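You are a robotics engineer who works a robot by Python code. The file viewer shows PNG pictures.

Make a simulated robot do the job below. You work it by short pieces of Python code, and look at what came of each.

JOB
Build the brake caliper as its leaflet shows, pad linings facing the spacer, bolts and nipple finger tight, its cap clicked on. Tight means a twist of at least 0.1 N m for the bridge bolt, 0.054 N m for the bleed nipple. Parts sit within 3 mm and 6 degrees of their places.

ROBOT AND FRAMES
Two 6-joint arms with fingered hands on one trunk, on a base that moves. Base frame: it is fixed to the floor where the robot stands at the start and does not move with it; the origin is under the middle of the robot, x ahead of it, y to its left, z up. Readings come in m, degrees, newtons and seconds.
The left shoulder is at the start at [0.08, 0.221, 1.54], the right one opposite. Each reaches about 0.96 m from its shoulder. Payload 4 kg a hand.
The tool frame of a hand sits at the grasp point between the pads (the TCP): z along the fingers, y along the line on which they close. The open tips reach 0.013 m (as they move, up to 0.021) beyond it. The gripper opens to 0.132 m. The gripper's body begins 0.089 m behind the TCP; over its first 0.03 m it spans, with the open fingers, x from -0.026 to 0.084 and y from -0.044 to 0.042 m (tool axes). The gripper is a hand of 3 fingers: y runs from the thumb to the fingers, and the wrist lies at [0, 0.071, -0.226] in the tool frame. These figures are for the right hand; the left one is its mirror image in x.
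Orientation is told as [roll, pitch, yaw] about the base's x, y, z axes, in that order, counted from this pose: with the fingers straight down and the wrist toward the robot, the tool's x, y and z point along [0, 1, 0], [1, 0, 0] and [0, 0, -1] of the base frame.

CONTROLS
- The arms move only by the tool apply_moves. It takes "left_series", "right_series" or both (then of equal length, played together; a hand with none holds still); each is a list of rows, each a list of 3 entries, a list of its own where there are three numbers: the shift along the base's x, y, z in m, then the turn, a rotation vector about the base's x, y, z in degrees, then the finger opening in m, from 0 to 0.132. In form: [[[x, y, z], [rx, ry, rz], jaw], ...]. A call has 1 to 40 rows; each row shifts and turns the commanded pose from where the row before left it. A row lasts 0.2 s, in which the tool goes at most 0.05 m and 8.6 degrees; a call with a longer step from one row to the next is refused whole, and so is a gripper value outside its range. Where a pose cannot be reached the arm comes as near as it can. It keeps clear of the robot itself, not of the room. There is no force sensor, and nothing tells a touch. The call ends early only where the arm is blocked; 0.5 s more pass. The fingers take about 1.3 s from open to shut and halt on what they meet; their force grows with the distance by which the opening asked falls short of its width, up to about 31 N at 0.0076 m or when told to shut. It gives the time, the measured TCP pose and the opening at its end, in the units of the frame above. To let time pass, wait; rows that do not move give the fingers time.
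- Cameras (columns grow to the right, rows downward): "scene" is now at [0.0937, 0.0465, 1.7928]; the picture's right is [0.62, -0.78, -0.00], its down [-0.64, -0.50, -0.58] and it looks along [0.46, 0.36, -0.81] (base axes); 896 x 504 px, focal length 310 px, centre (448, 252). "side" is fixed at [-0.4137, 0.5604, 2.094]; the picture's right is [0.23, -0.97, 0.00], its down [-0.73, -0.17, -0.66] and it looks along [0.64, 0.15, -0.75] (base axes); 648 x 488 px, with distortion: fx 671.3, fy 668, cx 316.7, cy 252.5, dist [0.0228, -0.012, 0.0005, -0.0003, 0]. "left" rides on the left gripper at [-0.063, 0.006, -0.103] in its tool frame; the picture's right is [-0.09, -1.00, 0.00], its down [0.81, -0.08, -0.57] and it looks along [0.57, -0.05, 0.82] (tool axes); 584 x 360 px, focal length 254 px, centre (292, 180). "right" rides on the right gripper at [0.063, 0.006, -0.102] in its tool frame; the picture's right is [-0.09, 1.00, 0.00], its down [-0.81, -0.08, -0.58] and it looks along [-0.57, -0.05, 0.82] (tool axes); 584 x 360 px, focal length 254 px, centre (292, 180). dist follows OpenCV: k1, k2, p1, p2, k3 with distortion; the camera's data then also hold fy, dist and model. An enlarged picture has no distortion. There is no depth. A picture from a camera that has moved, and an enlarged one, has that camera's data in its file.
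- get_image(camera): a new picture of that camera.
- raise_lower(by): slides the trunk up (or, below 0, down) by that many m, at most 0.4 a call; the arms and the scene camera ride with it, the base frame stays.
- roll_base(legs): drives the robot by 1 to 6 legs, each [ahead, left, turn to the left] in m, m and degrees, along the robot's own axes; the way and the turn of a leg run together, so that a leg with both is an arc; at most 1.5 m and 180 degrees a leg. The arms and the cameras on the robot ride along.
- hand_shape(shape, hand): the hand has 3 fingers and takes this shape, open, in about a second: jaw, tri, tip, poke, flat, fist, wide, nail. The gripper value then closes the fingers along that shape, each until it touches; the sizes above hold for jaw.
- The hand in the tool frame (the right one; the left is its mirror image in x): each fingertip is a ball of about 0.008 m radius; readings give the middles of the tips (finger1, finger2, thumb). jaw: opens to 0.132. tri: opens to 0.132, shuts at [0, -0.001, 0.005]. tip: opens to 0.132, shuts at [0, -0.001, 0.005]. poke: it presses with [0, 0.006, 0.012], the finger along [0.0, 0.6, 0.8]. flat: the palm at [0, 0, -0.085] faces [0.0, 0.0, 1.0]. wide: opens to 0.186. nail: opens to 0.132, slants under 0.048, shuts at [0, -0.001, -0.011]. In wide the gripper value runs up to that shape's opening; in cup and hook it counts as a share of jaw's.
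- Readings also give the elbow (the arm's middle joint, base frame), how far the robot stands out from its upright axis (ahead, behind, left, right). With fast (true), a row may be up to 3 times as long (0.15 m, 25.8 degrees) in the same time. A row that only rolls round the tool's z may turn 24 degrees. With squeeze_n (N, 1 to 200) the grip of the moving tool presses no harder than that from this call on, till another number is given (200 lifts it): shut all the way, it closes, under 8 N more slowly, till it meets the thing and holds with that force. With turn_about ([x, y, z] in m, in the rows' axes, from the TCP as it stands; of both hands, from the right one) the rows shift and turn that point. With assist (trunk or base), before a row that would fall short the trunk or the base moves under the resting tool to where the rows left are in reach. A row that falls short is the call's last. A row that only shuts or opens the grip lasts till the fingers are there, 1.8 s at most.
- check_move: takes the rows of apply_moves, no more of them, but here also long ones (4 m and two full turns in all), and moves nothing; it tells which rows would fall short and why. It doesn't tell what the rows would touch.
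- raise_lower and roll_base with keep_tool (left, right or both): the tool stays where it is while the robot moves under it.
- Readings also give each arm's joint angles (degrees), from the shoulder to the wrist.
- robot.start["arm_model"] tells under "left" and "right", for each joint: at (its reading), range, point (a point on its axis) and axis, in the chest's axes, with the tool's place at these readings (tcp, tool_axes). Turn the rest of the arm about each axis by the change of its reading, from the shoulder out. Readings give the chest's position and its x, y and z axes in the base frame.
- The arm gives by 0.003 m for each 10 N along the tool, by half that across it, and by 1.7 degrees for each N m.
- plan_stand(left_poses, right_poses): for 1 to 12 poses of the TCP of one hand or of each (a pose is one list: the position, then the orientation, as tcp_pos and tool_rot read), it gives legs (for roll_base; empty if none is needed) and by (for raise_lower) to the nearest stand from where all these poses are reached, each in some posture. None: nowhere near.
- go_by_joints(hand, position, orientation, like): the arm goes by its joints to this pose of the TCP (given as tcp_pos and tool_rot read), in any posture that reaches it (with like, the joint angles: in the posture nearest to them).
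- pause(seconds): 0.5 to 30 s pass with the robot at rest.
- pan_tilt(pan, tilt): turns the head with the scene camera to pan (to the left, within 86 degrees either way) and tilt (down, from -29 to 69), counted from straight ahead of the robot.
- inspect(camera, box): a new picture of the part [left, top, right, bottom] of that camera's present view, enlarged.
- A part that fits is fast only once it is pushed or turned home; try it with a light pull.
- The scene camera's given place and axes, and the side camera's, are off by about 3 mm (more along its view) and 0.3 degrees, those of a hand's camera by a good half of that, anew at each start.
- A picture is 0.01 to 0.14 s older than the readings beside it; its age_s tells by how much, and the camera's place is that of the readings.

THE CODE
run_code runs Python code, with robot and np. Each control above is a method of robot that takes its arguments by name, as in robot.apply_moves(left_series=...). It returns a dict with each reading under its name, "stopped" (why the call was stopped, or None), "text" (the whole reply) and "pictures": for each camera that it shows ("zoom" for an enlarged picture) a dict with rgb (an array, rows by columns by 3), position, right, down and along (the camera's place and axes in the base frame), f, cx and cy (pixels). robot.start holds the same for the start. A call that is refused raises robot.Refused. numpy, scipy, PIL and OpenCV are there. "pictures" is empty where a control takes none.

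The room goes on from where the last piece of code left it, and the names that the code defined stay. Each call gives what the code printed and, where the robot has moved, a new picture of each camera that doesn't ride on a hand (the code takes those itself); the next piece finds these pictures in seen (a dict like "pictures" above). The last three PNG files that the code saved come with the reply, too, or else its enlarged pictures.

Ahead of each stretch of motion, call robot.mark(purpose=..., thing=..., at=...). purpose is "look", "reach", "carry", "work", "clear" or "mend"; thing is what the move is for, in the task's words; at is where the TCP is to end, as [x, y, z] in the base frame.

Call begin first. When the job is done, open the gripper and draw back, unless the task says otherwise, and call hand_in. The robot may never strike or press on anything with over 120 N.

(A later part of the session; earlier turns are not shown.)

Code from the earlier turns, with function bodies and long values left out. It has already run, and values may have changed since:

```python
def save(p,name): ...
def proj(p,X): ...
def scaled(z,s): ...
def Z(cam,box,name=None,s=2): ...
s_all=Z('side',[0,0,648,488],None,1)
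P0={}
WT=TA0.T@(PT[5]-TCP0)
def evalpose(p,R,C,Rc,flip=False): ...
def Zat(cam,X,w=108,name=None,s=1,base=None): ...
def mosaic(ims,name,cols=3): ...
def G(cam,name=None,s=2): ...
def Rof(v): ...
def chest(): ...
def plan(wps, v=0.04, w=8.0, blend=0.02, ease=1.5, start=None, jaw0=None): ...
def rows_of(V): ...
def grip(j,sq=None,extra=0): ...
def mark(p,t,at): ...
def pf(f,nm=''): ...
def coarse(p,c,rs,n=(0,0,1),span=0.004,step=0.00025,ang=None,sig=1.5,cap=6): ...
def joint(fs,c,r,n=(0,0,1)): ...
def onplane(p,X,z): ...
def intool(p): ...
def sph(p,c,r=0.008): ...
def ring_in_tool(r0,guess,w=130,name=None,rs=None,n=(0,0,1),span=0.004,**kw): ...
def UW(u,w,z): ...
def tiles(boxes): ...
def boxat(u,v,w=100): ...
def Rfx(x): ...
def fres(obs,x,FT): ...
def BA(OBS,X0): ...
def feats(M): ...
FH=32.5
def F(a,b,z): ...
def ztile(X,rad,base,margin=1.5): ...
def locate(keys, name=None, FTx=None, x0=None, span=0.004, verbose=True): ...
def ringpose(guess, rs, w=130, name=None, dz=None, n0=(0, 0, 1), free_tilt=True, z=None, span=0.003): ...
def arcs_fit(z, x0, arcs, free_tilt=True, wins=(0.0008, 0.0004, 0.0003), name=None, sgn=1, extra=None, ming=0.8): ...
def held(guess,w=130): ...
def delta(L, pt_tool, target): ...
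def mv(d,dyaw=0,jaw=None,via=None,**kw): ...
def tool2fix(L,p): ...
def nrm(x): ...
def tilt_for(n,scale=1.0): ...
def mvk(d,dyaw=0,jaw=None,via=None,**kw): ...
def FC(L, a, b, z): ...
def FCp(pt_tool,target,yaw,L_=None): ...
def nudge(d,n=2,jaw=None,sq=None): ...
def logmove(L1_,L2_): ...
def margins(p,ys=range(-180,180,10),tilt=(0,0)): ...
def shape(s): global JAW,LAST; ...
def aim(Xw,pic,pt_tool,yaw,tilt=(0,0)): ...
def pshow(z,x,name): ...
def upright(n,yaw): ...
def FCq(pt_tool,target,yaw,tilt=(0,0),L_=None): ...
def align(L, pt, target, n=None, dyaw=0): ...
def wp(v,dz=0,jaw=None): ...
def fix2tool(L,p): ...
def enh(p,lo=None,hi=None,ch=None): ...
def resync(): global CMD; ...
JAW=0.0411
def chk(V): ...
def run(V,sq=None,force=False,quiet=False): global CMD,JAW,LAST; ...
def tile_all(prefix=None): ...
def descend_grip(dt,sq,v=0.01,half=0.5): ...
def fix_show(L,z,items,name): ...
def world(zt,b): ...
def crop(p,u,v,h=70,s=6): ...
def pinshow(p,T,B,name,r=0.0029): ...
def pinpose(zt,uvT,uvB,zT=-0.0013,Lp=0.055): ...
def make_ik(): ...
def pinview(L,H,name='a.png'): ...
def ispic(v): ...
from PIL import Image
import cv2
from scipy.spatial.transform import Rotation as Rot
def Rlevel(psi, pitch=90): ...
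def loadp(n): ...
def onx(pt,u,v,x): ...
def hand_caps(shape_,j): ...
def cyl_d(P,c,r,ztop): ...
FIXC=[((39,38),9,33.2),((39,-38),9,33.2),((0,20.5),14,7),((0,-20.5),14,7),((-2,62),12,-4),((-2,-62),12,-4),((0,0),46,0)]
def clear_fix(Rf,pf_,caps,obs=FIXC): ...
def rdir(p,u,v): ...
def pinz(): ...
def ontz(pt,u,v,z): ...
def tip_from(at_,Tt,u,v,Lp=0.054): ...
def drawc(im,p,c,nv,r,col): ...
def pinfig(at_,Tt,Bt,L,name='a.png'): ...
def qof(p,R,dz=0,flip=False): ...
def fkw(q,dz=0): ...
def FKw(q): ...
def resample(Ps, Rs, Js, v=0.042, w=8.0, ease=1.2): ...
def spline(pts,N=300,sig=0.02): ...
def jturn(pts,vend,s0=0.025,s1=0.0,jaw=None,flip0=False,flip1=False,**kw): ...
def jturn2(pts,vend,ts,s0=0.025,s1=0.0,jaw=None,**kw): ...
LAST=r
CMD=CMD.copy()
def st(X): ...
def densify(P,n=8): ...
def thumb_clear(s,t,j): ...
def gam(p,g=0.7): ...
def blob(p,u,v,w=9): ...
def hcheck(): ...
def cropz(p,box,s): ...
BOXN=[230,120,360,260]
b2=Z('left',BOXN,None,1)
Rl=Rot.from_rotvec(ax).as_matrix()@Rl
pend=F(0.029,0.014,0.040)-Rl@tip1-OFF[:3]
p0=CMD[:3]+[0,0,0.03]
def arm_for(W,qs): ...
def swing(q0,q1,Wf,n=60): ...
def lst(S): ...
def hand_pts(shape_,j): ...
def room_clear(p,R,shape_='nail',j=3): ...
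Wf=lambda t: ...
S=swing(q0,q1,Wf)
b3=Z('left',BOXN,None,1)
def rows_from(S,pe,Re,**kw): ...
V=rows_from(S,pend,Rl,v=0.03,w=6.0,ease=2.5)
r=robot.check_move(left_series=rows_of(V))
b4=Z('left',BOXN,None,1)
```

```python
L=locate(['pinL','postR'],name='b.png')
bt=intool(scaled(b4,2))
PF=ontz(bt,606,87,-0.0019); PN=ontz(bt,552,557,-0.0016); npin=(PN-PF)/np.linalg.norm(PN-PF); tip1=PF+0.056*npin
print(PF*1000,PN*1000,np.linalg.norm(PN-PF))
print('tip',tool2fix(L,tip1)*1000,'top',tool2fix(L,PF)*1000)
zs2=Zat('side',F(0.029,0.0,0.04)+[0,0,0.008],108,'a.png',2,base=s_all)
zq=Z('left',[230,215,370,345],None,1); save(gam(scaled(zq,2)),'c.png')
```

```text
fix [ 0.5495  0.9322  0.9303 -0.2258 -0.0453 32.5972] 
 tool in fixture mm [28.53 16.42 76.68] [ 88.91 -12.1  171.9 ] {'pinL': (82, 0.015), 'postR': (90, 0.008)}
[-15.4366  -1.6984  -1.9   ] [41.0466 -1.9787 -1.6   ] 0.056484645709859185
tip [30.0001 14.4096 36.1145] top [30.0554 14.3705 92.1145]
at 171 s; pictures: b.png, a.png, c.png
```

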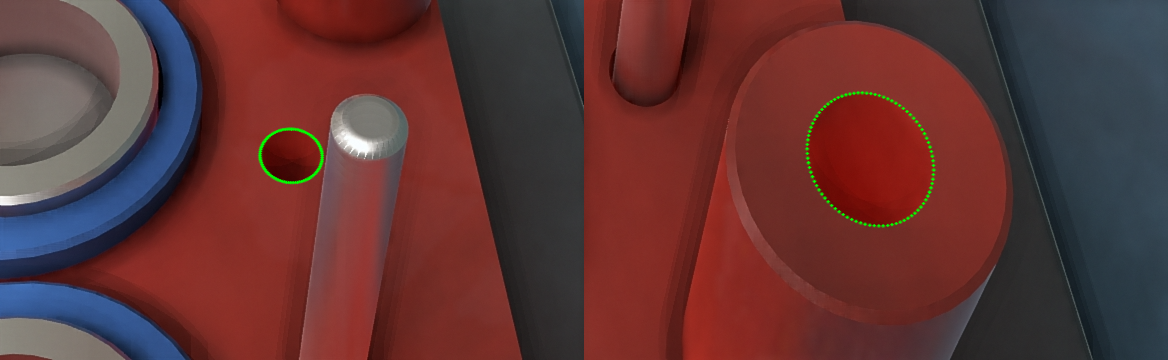

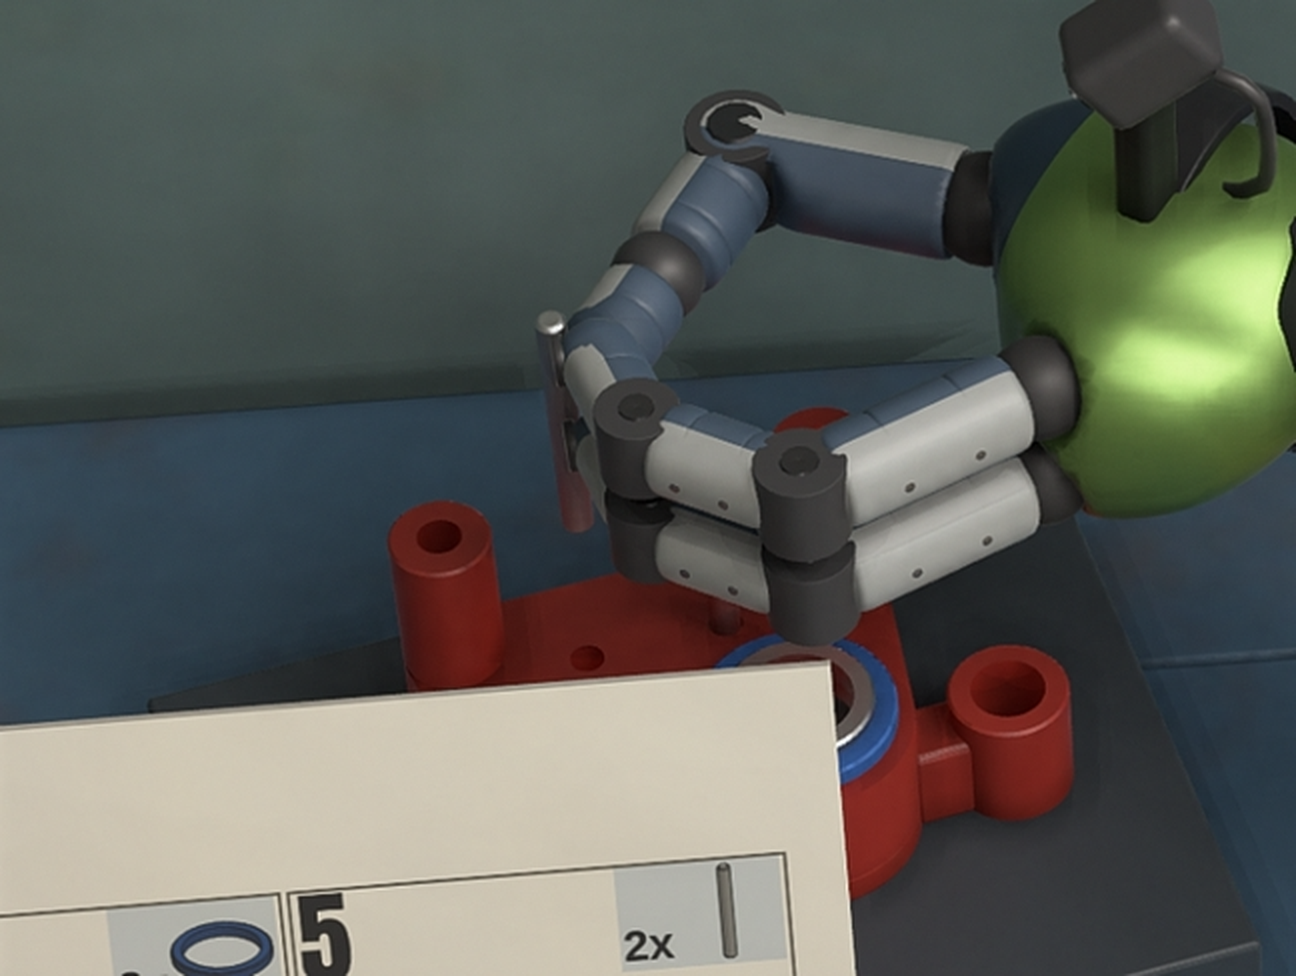

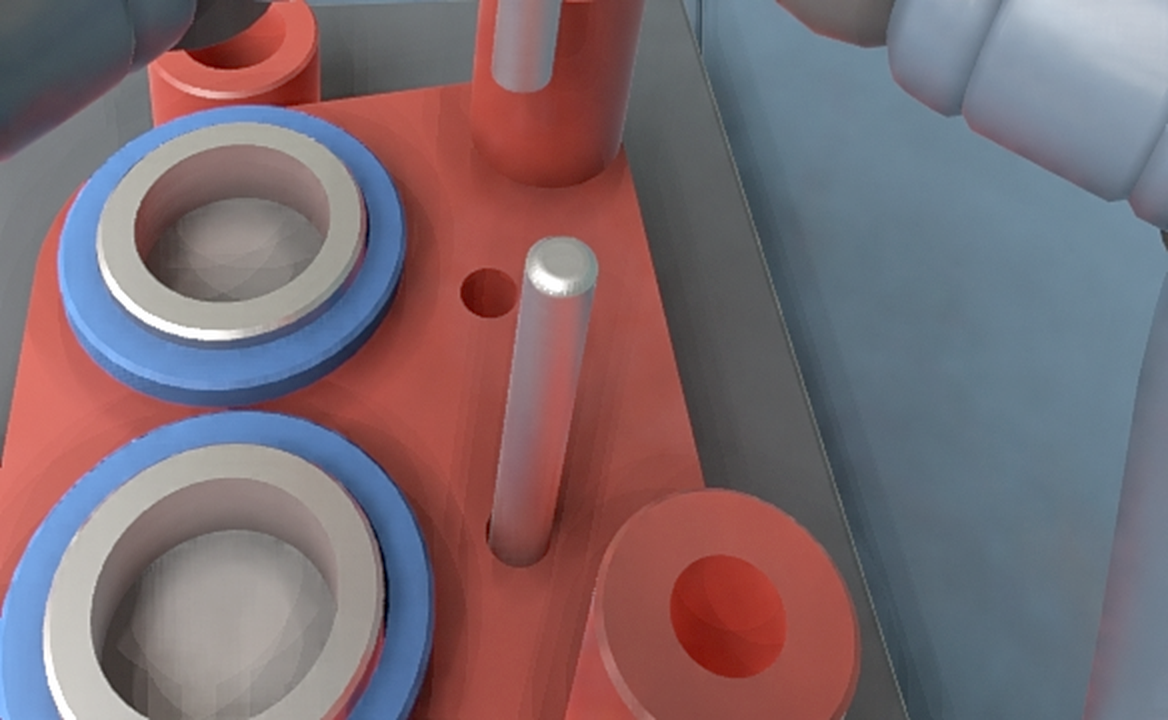

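```python
def fixray_hand(Lx,pt,u,v):
    o=np.asarray(pt['position']); r=rdir(pt,u,v); a=tool2fix(Lx,o); return a,tool2fix(Lx,o+r)-a
Rfx_=Rot.from_euler('z',FH,degrees=True).as_matrix()
def fixray_side(p,u,v,ref_uv,ref_fix):
    # side-camera ray in the fixture frame, anchored on a known point
    r=Rfx_.T@rdir(p,u,v); r0=Rfx_.T@rdir(p,*ref_uv); D=np.linalg.norm(F(*ref_fix)+[0,0,0.008]-p['position'])
    return np.asarray(ref_fix)-r0*D,r
def meet(rs):
    A_=sum(np.eye(3)-np.outer(d,d) for o,d in rs); b=sum((np.eye(3)-np.outer(d,d))@o for o,d in rs); X=np.linalg.solve(A_,b)
    return X,[np.linalg.norm(np.cross(X-o,d)) for o,d in rs]
HLf=(0.029,0.014,0)
for nm,uh,us in (('top',(606,87),(550,321)),('tip',(552,557),(578,522))):
    X,e=meet([fixray_hand(L,bt,*uh),fixray_side(zs2,*us,(587,658),HLf)]); print(nm,X*1000,np.array(e)*1000,'tool',fix2tool(L,X)*1000)
zqt=intool(scaled(zq,2)); o,d=fixray_hand(L,zqt,563,263)
for z_ in (0.042,0.043,0.044,0.045): print('seated top if z',z_,(o+d*(z_-o[2])/d[2])*1000)
o,d=fixray_side(zs2,440,537,(587,658),HLf); print('postL check',(o+d*(0.0332-o[2])/d[2])*1000)
```

```text
top [29.7963 13.5935 92.3887] [0.1387 0.1387] tool [-15.706   -1.5448  -2.7062]
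tip [29.6195 12.6294 37.5068] [0.0073 0.0073] tool [39.1792 -1.831  -3.4244]
seated top if z 0.042 [ 29.5041 -13.077   42.    ]
seated top if z 0.043 [ 29.2969 -13.8037  43.    ]
seated top if z 0.044 [ 29.0897 -14.5303  44.    ]
seated top if z 0.045 [ 28.8824 -15.2569  45.    ]
postL check [38.4471 37.7974 33.2   ]
at 171 s; pictures: none, as the robot has not moved
```

```python
top1=np.array([-0.0157,-0.00154,-0.0027]); tip1=np.array([0.0392,-0.00183,-0.0034]); npin=(tip1-top1)/np.linalg.norm(tip1-top1)
def fixRT(L):
    o=tool2fix(L,np.zeros(3)); return np.stack([tool2fix(L,e*0.01)-o for e in np.eye(3)],1)*100,o
def place_cmd(L,pt,target,n=None,down=(0,0,-1)):
    """command (p,R) that puts tool point pt on fixture point target, tool direction n along down"""
    Rf,o=fixRT(L); dR=np.eye(3)
    if n is not None: dR=Rot.from_rotvec(np.cross(Rf@n,down)).as_matrix()
    o2=np.asarray(target)-dR@Rf@pt
    return CMD[:3]+Rfx_@(o2-o), Rfx_@dR@Rfx_.T@Rof(CMD), dR@Rf, o2
def line_to(p,R,v=0.01,w=3,ease=1.2,jaw=None,via=None):
    pts=[CMD[:3]]+([] if via is None else list(via))+[p]
    P,t=spline(pts,N=60,sig=0.004); f=t/t[-1]; R0_=Rof(CMD); rv=Rot.from_matrix(R@R0_.T).as_rotvec()
    return resample(P,[Rot.from_rotvec(rv*x).as_matrix()@R0_ for x in f],JAW+((JAW if jaw is None else jaw)-JAW)*f,v=v,w=w,ease=ease)
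p_,R_,Rf_,o_=place_cmd(L,tip1,(0.029,0.014,0.0025),npin)
obs=FIXC+[((29,-14),3,43.2)]
for dz in (0,8,10,11): print(dz,[np.round(clear_fix(Rf_,o_*1000+Rf_@[0.5,1.3,0]-[0,0,dz],hand_caps('nail',j),obs),1) for j in (0,10)])
print((p_-CMD[:3])*1000)
V=line_to(p_,R_,v=0.009); print(len(V),chk(V))
run(V,force=True); print(LAST['left_joint angles'])
L=locate(['pinL'],name='b.png')
zs3=Zat('side',F(0.029,0.0,0.02)+[0,0,0.008],108,'a.png',2,base=s_all)
b5=Z('left',[230,190,360,270],None,1); save(gam(scaled(b5,2)),'c.png')
```

```text
0 [array([ 5.7, 12. ,  1. ]), array([ 7.1, 12. ,  1. ])]
8 [array([ 4.3, 12. ,  1. ]), array([4.9, 8. , 2. ])]
10 [array([2.5, 8. , 2. ]), array([3., 8., 2.])]
11 [array([1.5, 8. , 2. ]), array([2.1, 8. , 2. ])]
[ -0.9872   0.1657 -34.9303]
6 ok
t 172.9 stop None | tcp [0.5628 0.9619 0.9731] tilt [82.07 37.91] yaw 204.3 | meas-cmd mm [-4.5  2.   0.8] [-0.14 -0.42 -0.57] | open 0.0001 trunk 1.459
[57.4, 18.1, 0.0, 54.1, 69.4, 42.8, 26.6]
fix [ 0.5494  0.9311  0.9316  0.0075  0.0021 32.5   ] 
 tool in fixture mm [28.3  18.28 41.3 ] [ 89.61 -12.1  171.95] {'pinL': (62, 0.008)}
at 173 s; pictures: scene, side, b.png, a.png, c.png
```

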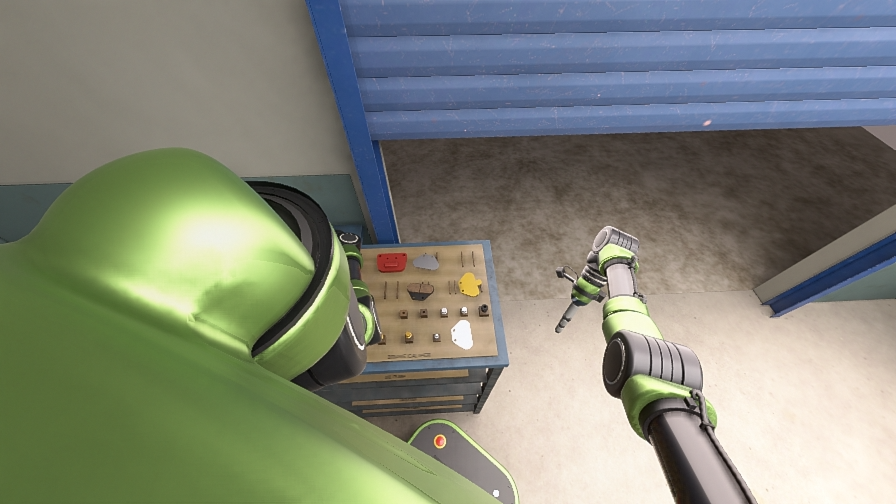

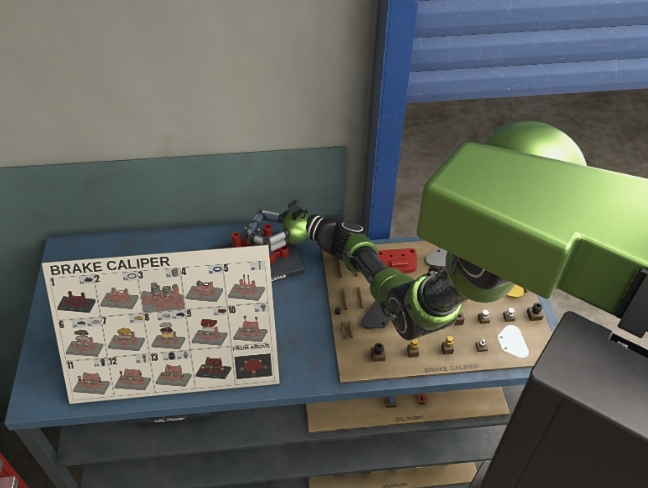

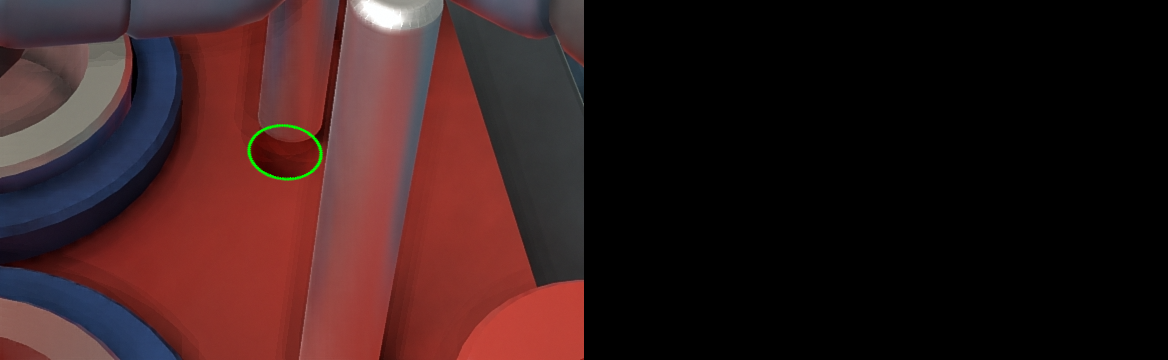

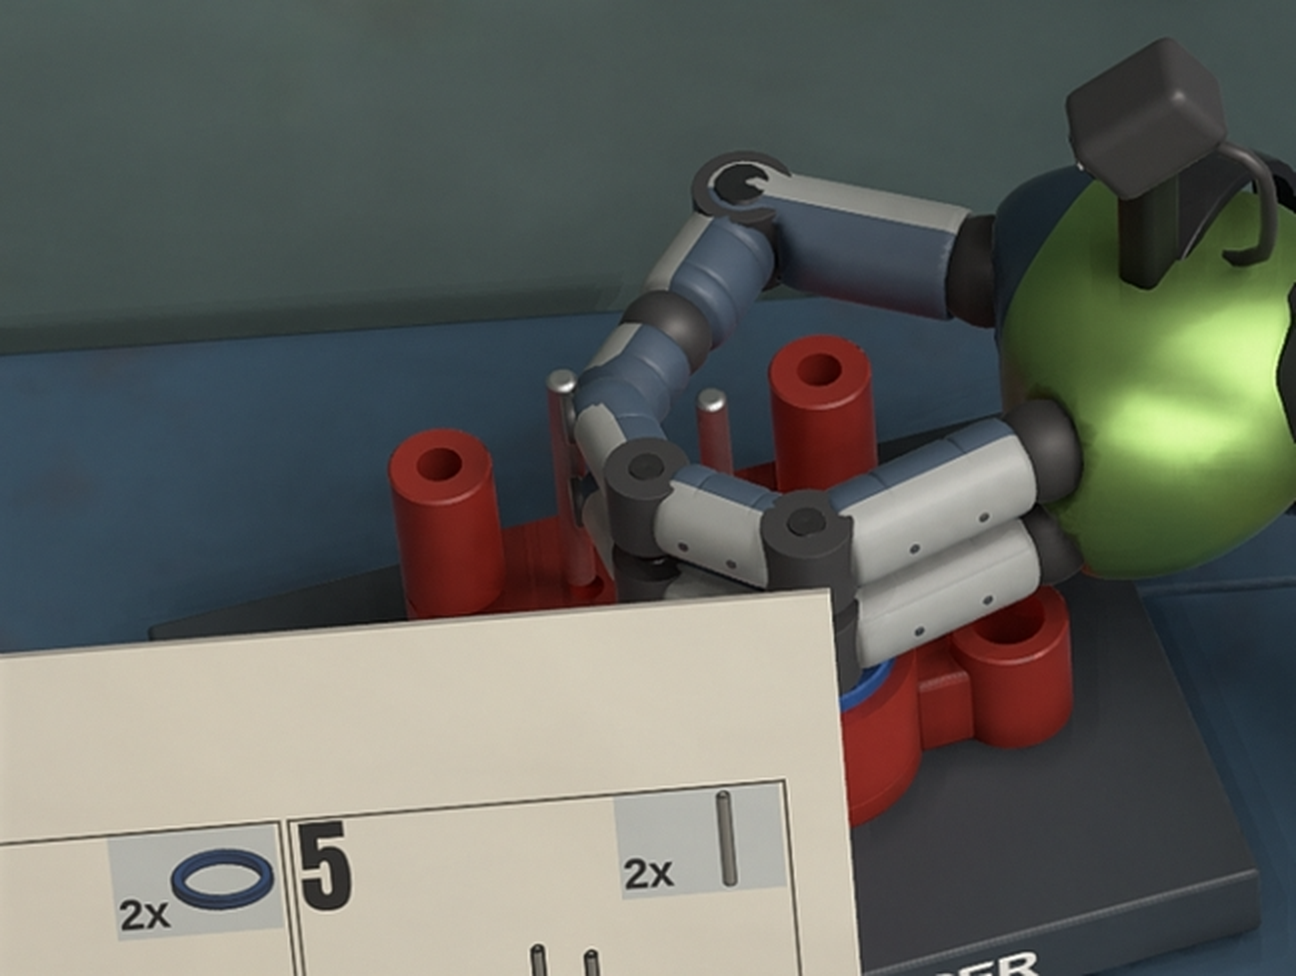

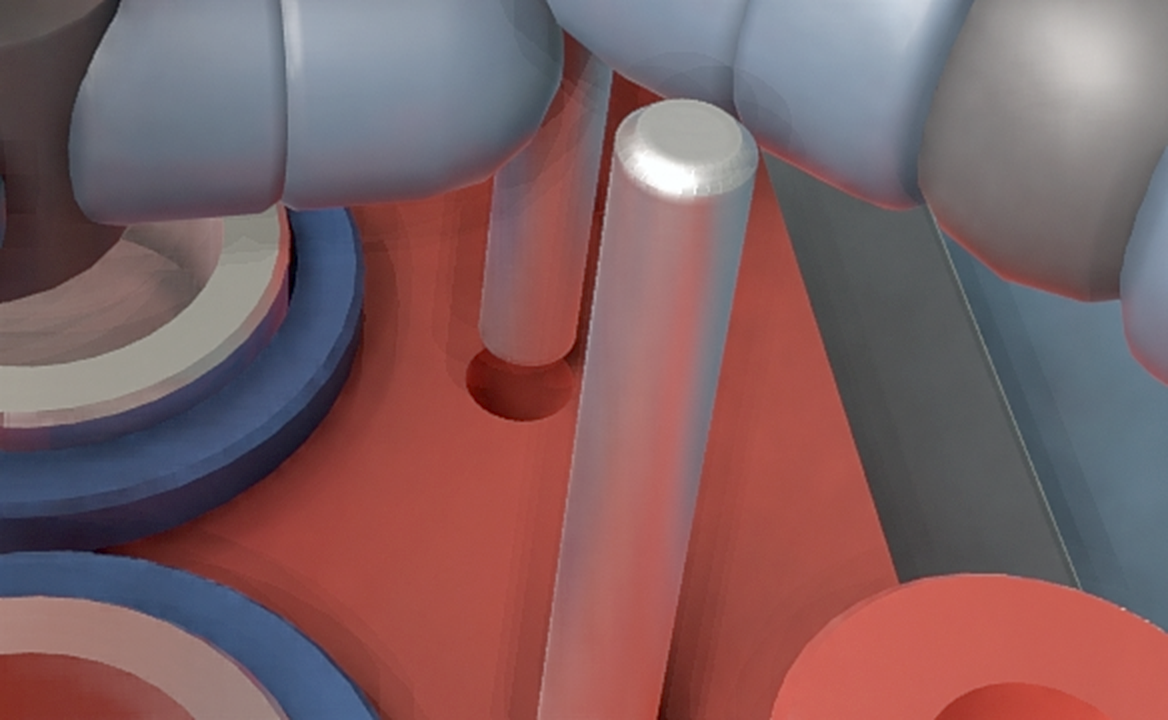

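```python
b5t=intool(scaled(b5,2))
print(proj(b5t,fix2tool(L,np.array(HLf))))
X,e=meet([fixray_hand(L,b5t,528,331),fixray_side(zs3,580.5,575,(587,587),HLf)]); print('cyl end',X*1000,np.array(e)*1000)
print('model tip',tool2fix(L,tip1)*1000,'top',tool2fix(L,top1)*1000)
o,d=fixray_side(zs3,562,378,(587,587),HLf); print('top by side',(o+d*(0.0572-o[2])/d[2])*1000)
Image.fromarray(cv2.resize(gam(zs3)['rgb'][520:620,530:640],None,fx=8,fy=8,interpolation=cv2.INTER_CUBIC)).save('a.png')
```

```text
[519.4462 380.1575]
cyl end [29.4019 14.9045  3.3377] [0.0345 0.0345]
model tip [29.4598 14.985   2.0667] top [29.5509 15.2711 56.9711]
top by side [30.5927 13.903  57.2   ]
at 173 s; pictures: a.png
```

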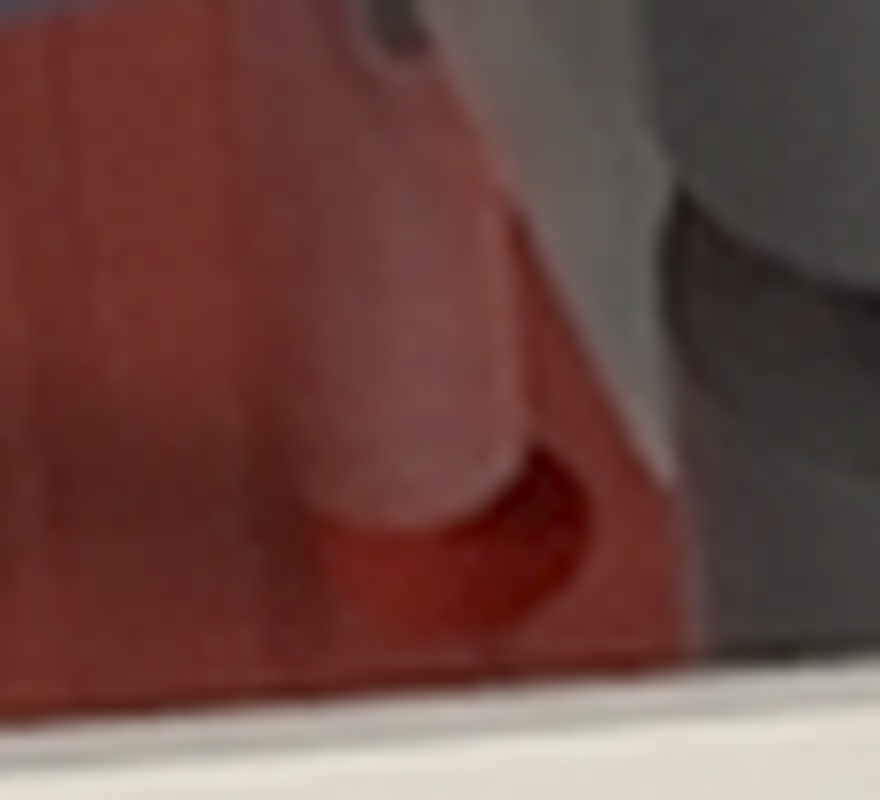

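```python
d1=Rfx_@np.array([-0.0004,-0.0009,-0.0005]); d2=d1+[0,0,-0.003]
V=np.array([np.r_[CMD[:3]+d,CMD[3:],JAW] for d in (d1,d1+[0,0,-0.0012],d2)])
run(V,force=True); print(LAST['left_fingertips'])
zs4=Zat('side',F(0.029,0.0,0.02)+[0,0,0.008],108,None,2,base=s_all)
b6=Z('left',[230,190,360,270],None,1); save(gam(scaled(b6,2)),'c.png')
b7=Z('left',BOXN,None,1)
mosaic([cv2.resize(gam(zs4)['rgb'][350:630,480:698],None,fx=720/280,fy=720/280,interpolation=cv2.INTER_CUBIC)[:, :560],gam(scaled(b4,2))['rgb'][:,300:860],gam(scaled(b7,2))['rgb'][:,300:860]],'a.png',cols=3)
```

```text
t 173.8 stop None | tcp [0.5635 0.9597 0.9699] tilt [82.13 37.77] yaw 204.2 | meas-cmd mm [-4.   0.8  1.1] [-0.07 -0.56 -0.67] | open 0.0001 trunk 1.459
[[-0.0122, 0.006, -0.0115], [0.0121, 0.0053, -0.011], [-0.0002, -0.0084, -0.0132]]
at 174 s; pictures: scene, side, c.png, a.png
```

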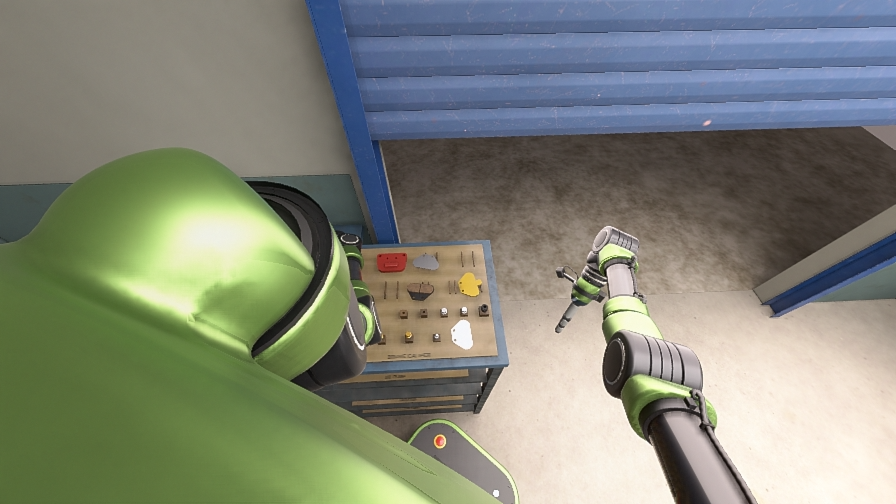

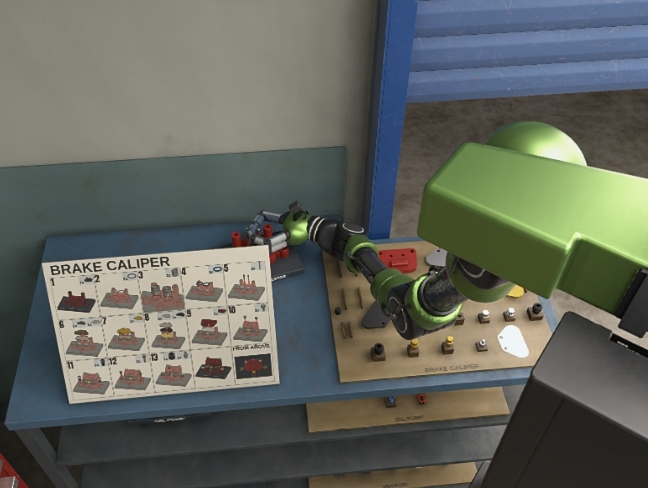

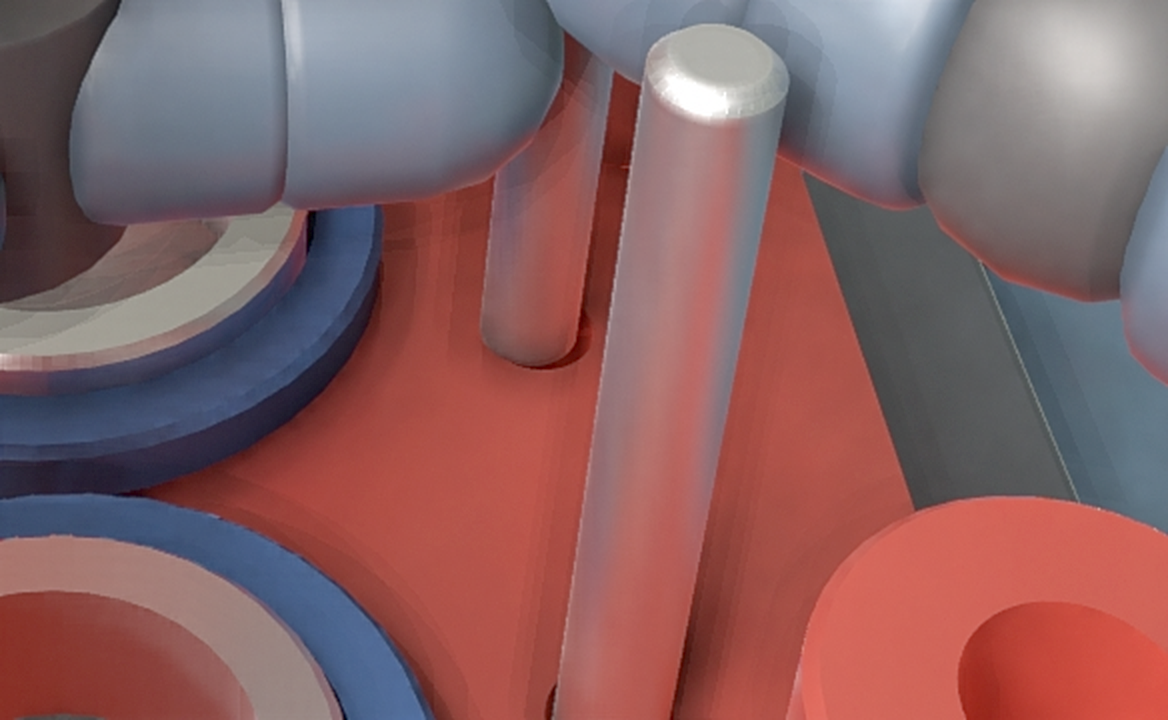

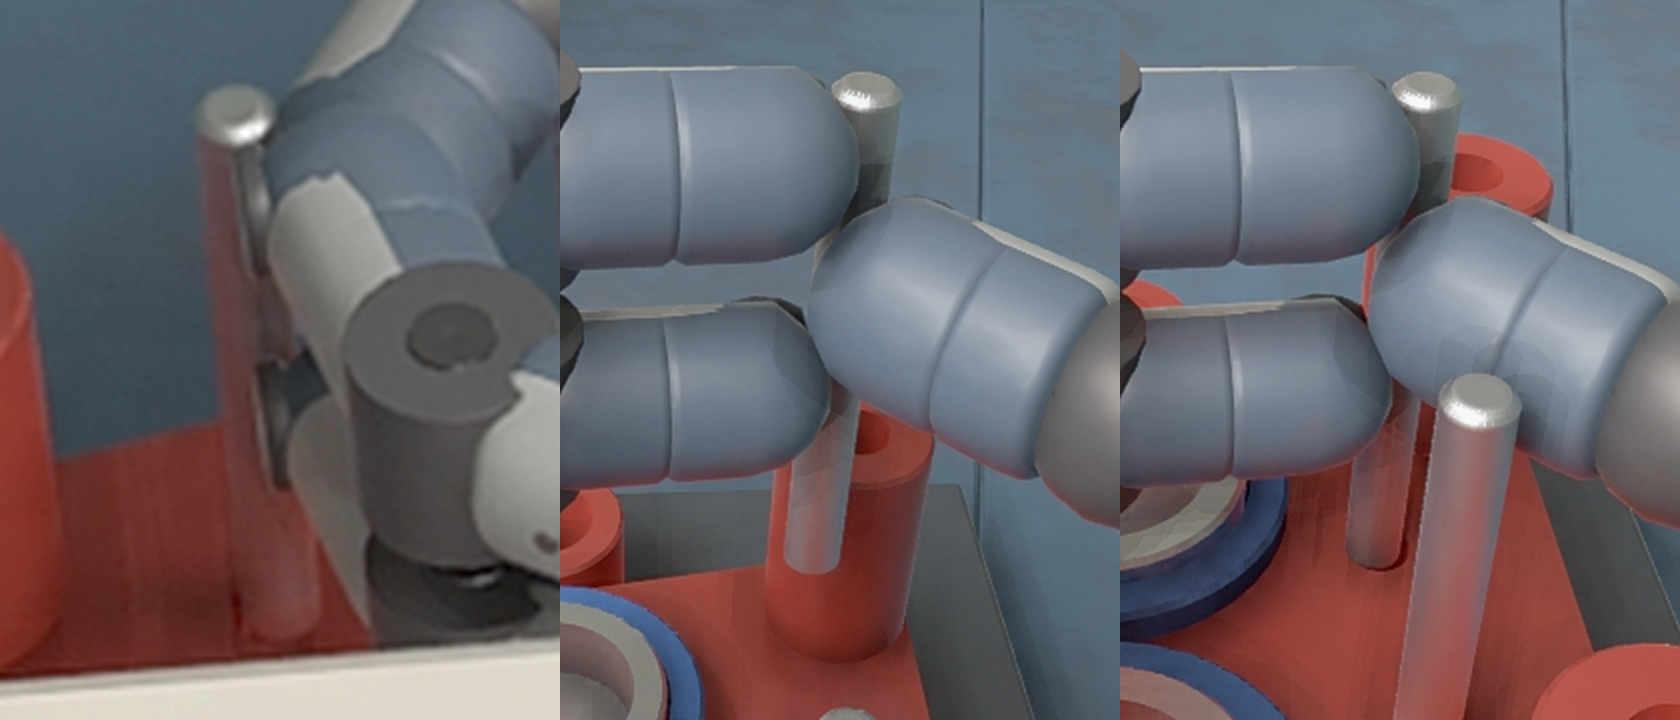

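```python
d1=Rfx_@np.array([0.0003,0,0])
V=np.array([np.r_[CMD[:3]+d1+[0,0,-dz],CMD[3:],JAW] for dz in (0.001,0.003,0.005,0.0062)])
run(V,force=True); print(LAST['left_fingertips'])
zs4=Zat('side',F(0.029,0.0,0.02)+[0,0,0.008],108,None,2,base=s_all)
b8=Z('left',BOXN,None,1)
mosaic([cv2.resize(gam(zs4)['rgb'][350:630,480:698],None,fx=720/280,fy=720/280,interpolation=cv2.INTER_CUBIC)[:, :560],gam(scaled(b7,2))['rgb'][:,300:860],gam(scaled(b8,2))['rgb'][:,300:860]],'a.png',cols=3)
```

```text
t 175.4 stop None | tcp [0.564  0.9597 0.9629] tilt [82.   38.06] yaw 204.5 | meas-cmd mm [-3.7  0.6  0.3] [-0.2  -0.27 -0.37] | open 0.0001 trunk 1.459
[[-0.0122, 0.006, -0.0115], [0.0128, 0.0061, -0.01], [-0.0002, -0.0084, -0.0132]]
at 175 s; pictures: scene, side, a.png
```

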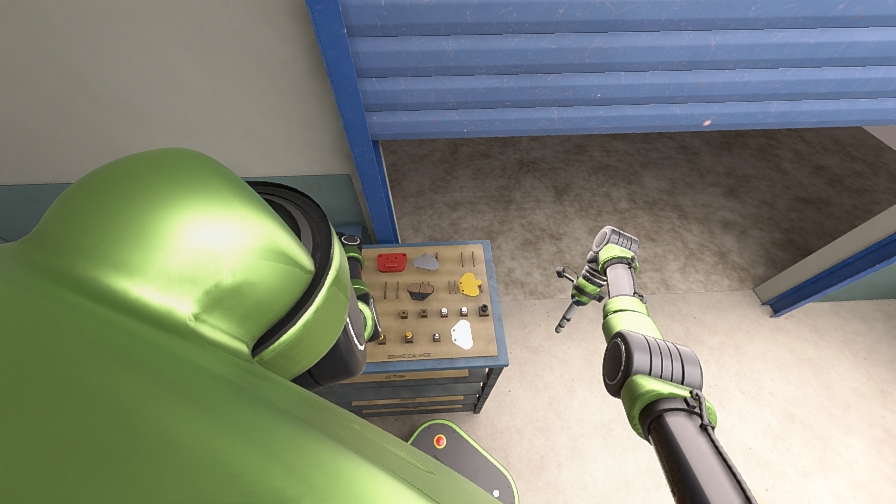

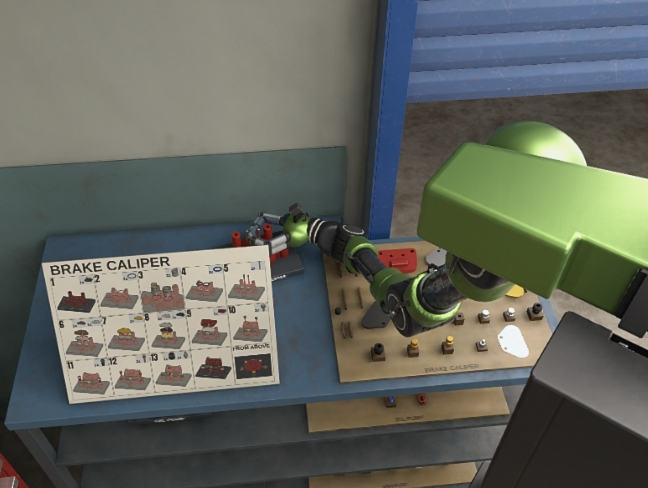

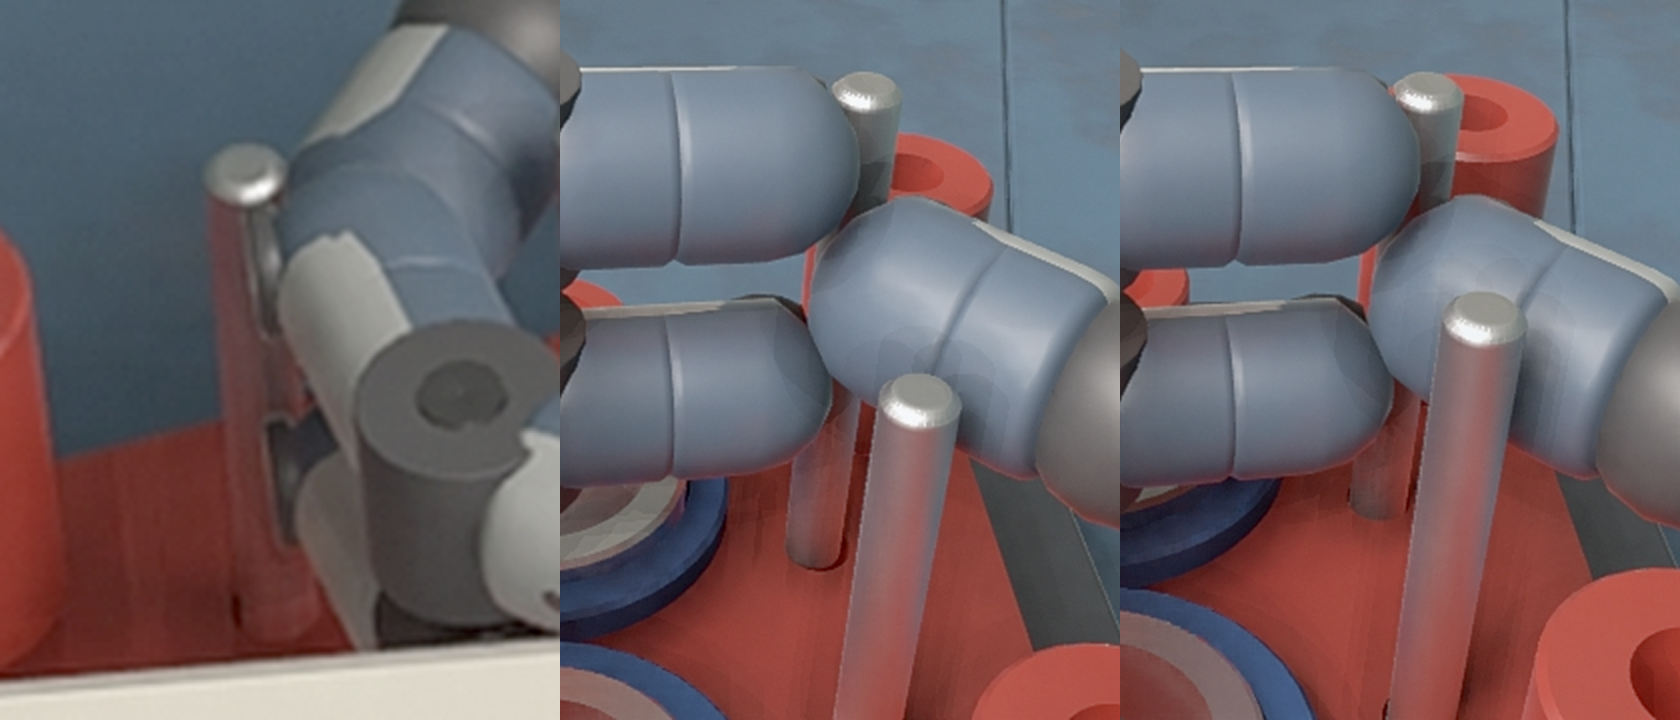

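```python
mark('clear','pin',(CMD[:3]+[0,0,0.05]).tolist())
grip(0.012,sq=8)
zs5=Zat('side',F(0.029,0.0,0.02)+[0,0,0.008],108,'a.png',2,base=s_all)
b9=Z('left',BOXN,None,1); save(gam(scaled(b9,2)),'c.png')
```

```text
t 176.6 stop None | tcp [0.5641 0.9598 0.9631] tilt [82.06 37.92] yaw 204.5 | meas-cmd mm [-3.6  0.7  0.5] [-0.14 -0.42 -0.37] | open 0.0114 trunk 1.459
at 177 s; pictures: scene, side, a.png, c.png
```

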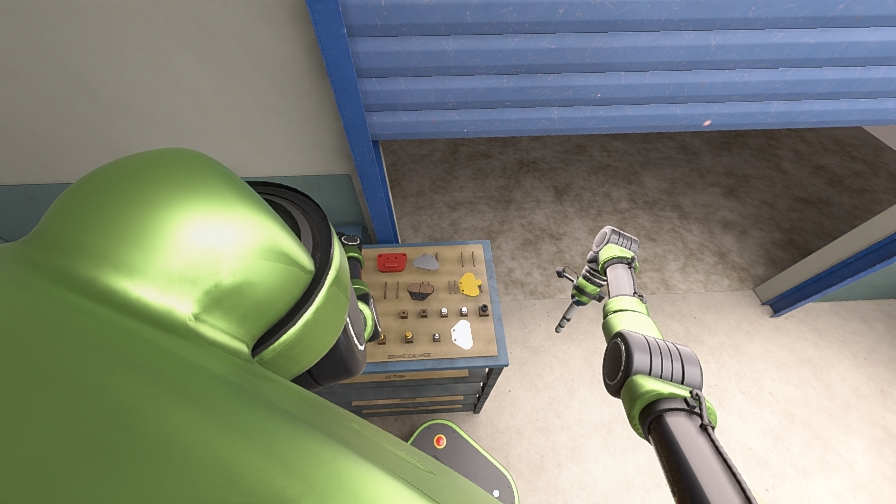

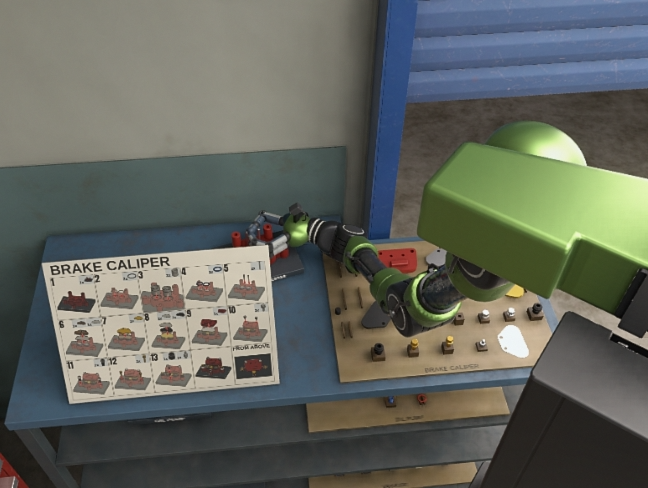

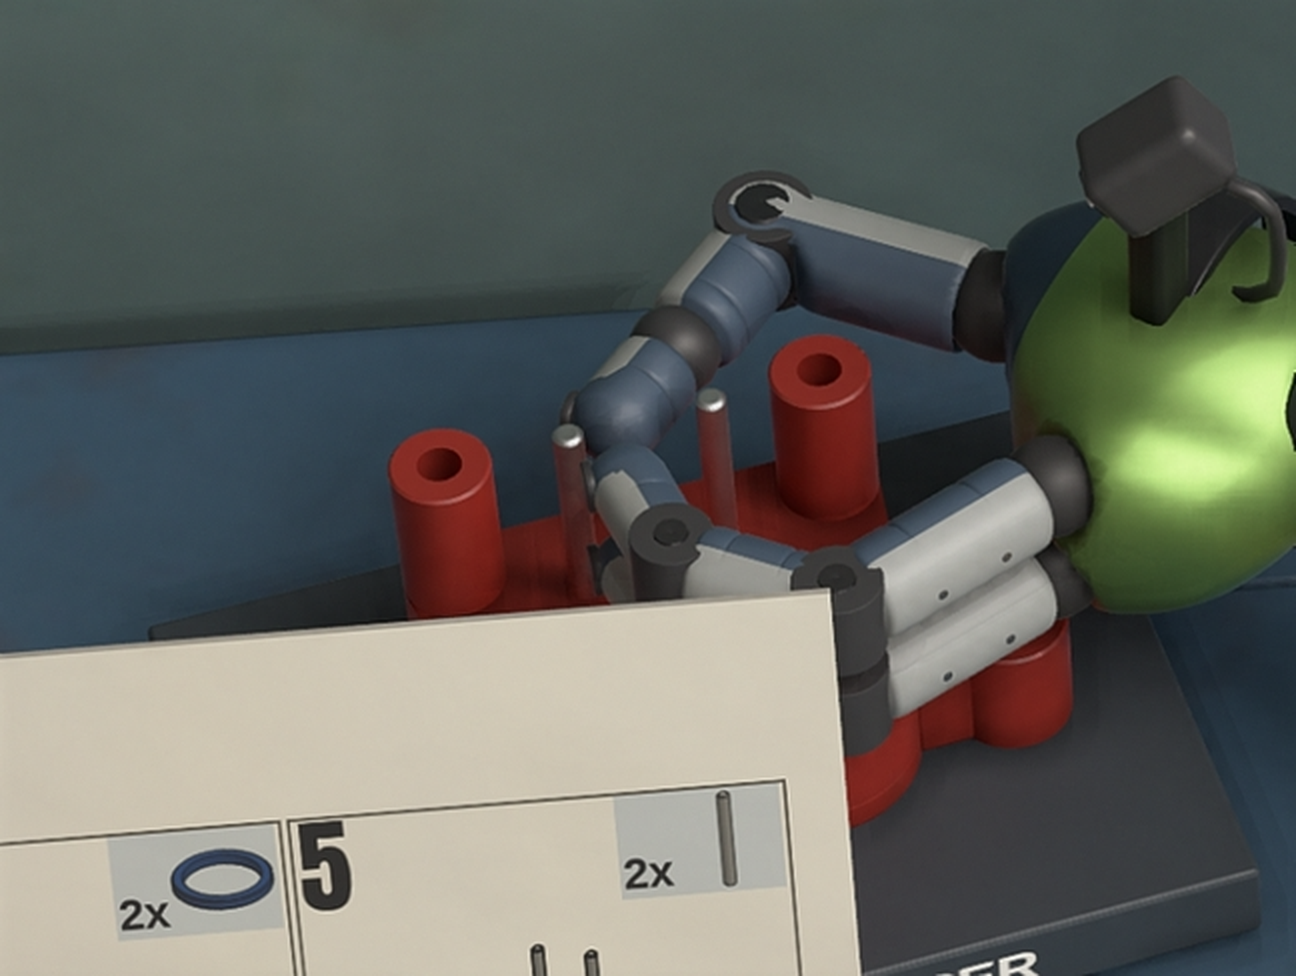

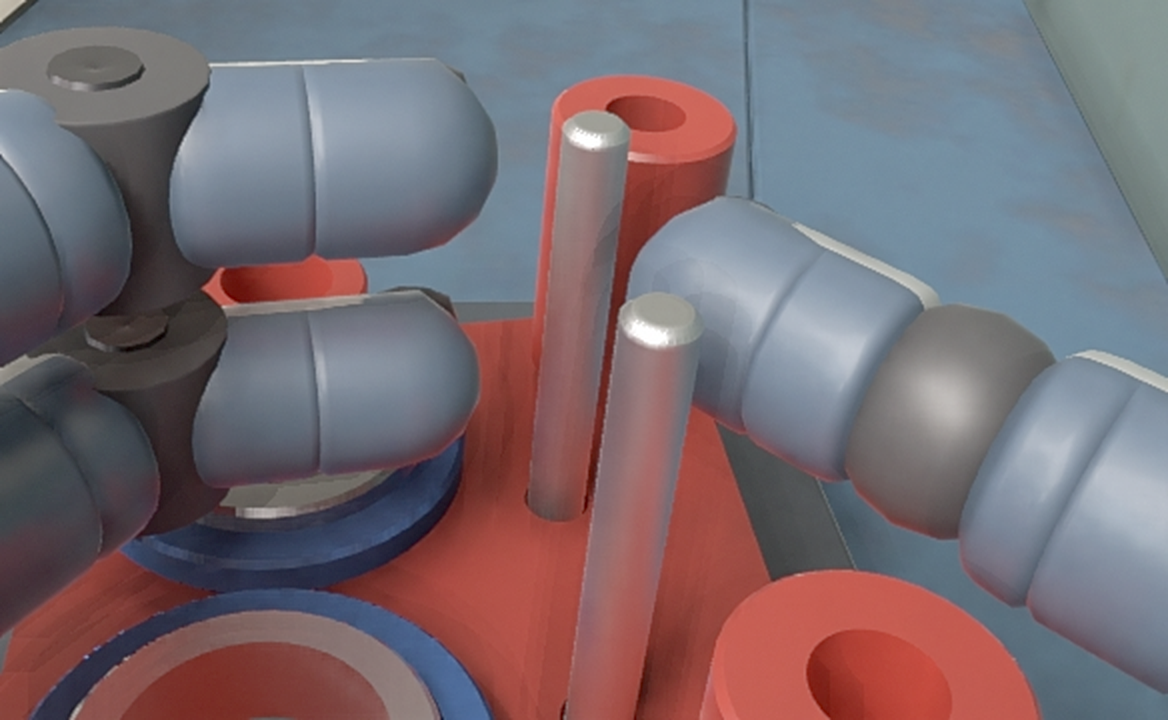

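```python
C,Rc=chest(); CT=C+[0,0,0.12]
def pose_ok(p,yaw,C_,Rc_,tilt=(0,0)):
    R=Rof(np.r_[0,0,0,tilt,yaw]); e=evalpose(np.asarray(p,float),R,C_,Rc_)
    if e is None: return None
    q,m,cl,pts=e; W=np.asarray(p)+R@WT
    return q,m,cl,W
def ymap(p,C_,Rc_):
    s=''
    for yaw in range(-180,180,10):
        e=pose_ok(p,yaw,C_,Rc_)
        if e is None: s+='R'
        else:
            q,m,cl,W=e; rc=room_clear(np.asarray(p,float),Rof(np.r_[0,0,0,0,0,yaw]),'tip',30)
            s+='6' if q[5]<-113 else '7' if abs(q[6])>169 else 'j' if m<2 else 'L' if cl<0.01 else 'W' if min(rc[:2])<0.008 else ('.' if q[3]>12 else 's')
    return s
print(' '*18+''.join('%-6d'%y for y in range(-180,180,60)))
T_={'fix7':F(0,0,0.012),'fix55':F(0,0,0.058),'postL':F(0.039,0.038,0.06),'postR':F(0.039,-0.038,0.06),'earL':F(0,0.062,0.03),'earR':F(0,-0.062,0.03),'nipF':F(-0.044,0,0.015)}
for k in ('shim1','padA','spacer','padB','shim2','bridge'): T_[k]=np.r_[np.array(P0[k])[:2],0.9]
for k in ('bolt1','bolt2','sl1','sl2','gp1','gp2','nip'): T_[k]=np.r_[np.array(P0[k])[:2],0.935]
T_['cap']=np.r_[np.array(P0['cap'])[:2],0.9]
for k,p in T_.items():
    for dz in (0,-0.06,-0.12): print('%-10s %5.2f  '%(k,dz)+ymap(p,CT+[0,0,dz],Rc))
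```

```text
-180  -120  -60   0     60    120   
fix7        0.00  LLL..77........RRRRRRRRRRRRRRRRRR...
fix7       -0.06  LLLL.77............RRRRRRRRRR...LLLL
fix7       -0.12  LLLL.77...........666666666666LLLLLL
fix55       0.00  .....77...........RRRRRRRRRRRR......
fix55      -0.06  .....77............6666RR6666.......
fix55      -0.12  LLL..77..........66666666666666LLLLL
postL       0.00  .....77.......RRRRRRRRRRRRRRRRRRRR..
postL      -0.06  .....77.........WRRRRRRRRRRRRRRR....
postL      -0.12  LLLL.77.........WWWRRRRRRRRRR.....LL
postR       0.00  .....7........WRRRRRRRRRRRRRRRRR....
postR      -0.06  .....7........WWWWRRRRRRRRRRRWW.....
postR      -0.12  ....77........WWW6666666666666W.....
earL        0.00  ...LL.7........RRRRRRRRRRRRRRRRRRR..
earL       -0.06  LLLLLL7L..........RRRRRRRRRRRRR...LL
earL       -0.12  LLLLLL7LL............RRRRRRR...LLLLL
earR        0.00  .....7............RRRRRRRRRRR.......
earR       -0.06  ....77............W666666666........
earR       -0.12  ....77..........66666666666666......
nipF        0.00  LLLLL77.............RRRRRRRRR...LLLL
nipF       -0.06  LLLLL77............6666666666LLLLLLL
nipF       -0.12  LLLLL77..........66666666666666LLLLL
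shim1       0.00  .7..................................
shim1      -0.06  77...........666666666666...........
shim1      -0.12  77..........666666666666666.........
padA        0.00  .7............6666666666............
padA       -0.06  77..........66666666666666..........
padA       -0.12  77.........6666666666666666.........
spacer      0.00  ..............6666666.............77
spacer     -0.06  ...........666666666666...........77
spacer     -0.12  .........6666666666666666.........77
padB        0.00  ...77............6666666666.........
padB       -0.06  ...77..........66666666666666.......
padB       -0.12  ...77.........6666666666666666......
shim2       0.00  ...........6666666666............77.
shim2      -0.06  .........66666666666666..........77.
shim2      -0.12  ........6666666666666666.........77.
bridge      0.00  ..7.............WWW6666WWWW.WWW.....
bridge     -0.06  ..7............66666666666W.WWW.....
bridge     -0.12  ..7..........666666666666666WWW.....
bolt1       0.00  ...........6666666666666...........7
bolt1      -0.06  ..........666666666666666..........7
bolt1      -0.12  ........6666666666666666666........7
bolt2       0.00  ...........666666666666...........7.
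bolt2      -0.06  .........666666666666666..........7.
bolt2      -0.12  ........666666666666666666........77
sl1         0.00  .....7...........666666666666.......
sl1        -0.06  .....7.........6666666666666666.....
sl1        -0.12  ....77........666666666666666666....
sl2         0.00  ..........666666666666...........77.
sl2        -0.06  ........666666666666666..........77.
sl2        -0.12  .......666666666666666666........77.
gp1         0.00  ...7...........666666666666.........
gp1        -0.06  ...7.........6666666666666666.......
gp1        -0.12  ..77........666666666666666666......
gp2         0.00  7............666666666666...........
gp2        -0.06  7..........6666666666666666.........
gp2        -0.12  77........666666666666666666........
nip         0.00  ...........6666666666666...........7
nip        -0.06  .........6666666666666666..........7
nip        -0.12  ........666666666666666666........77
cap         0.00  .....7.............666666666........
cap        -0.06  ....77...........6666666666666......
cap        -0.12  ....77.........6666666666666666.....
at 177 s; pictures: none, as the robot has not moved
```

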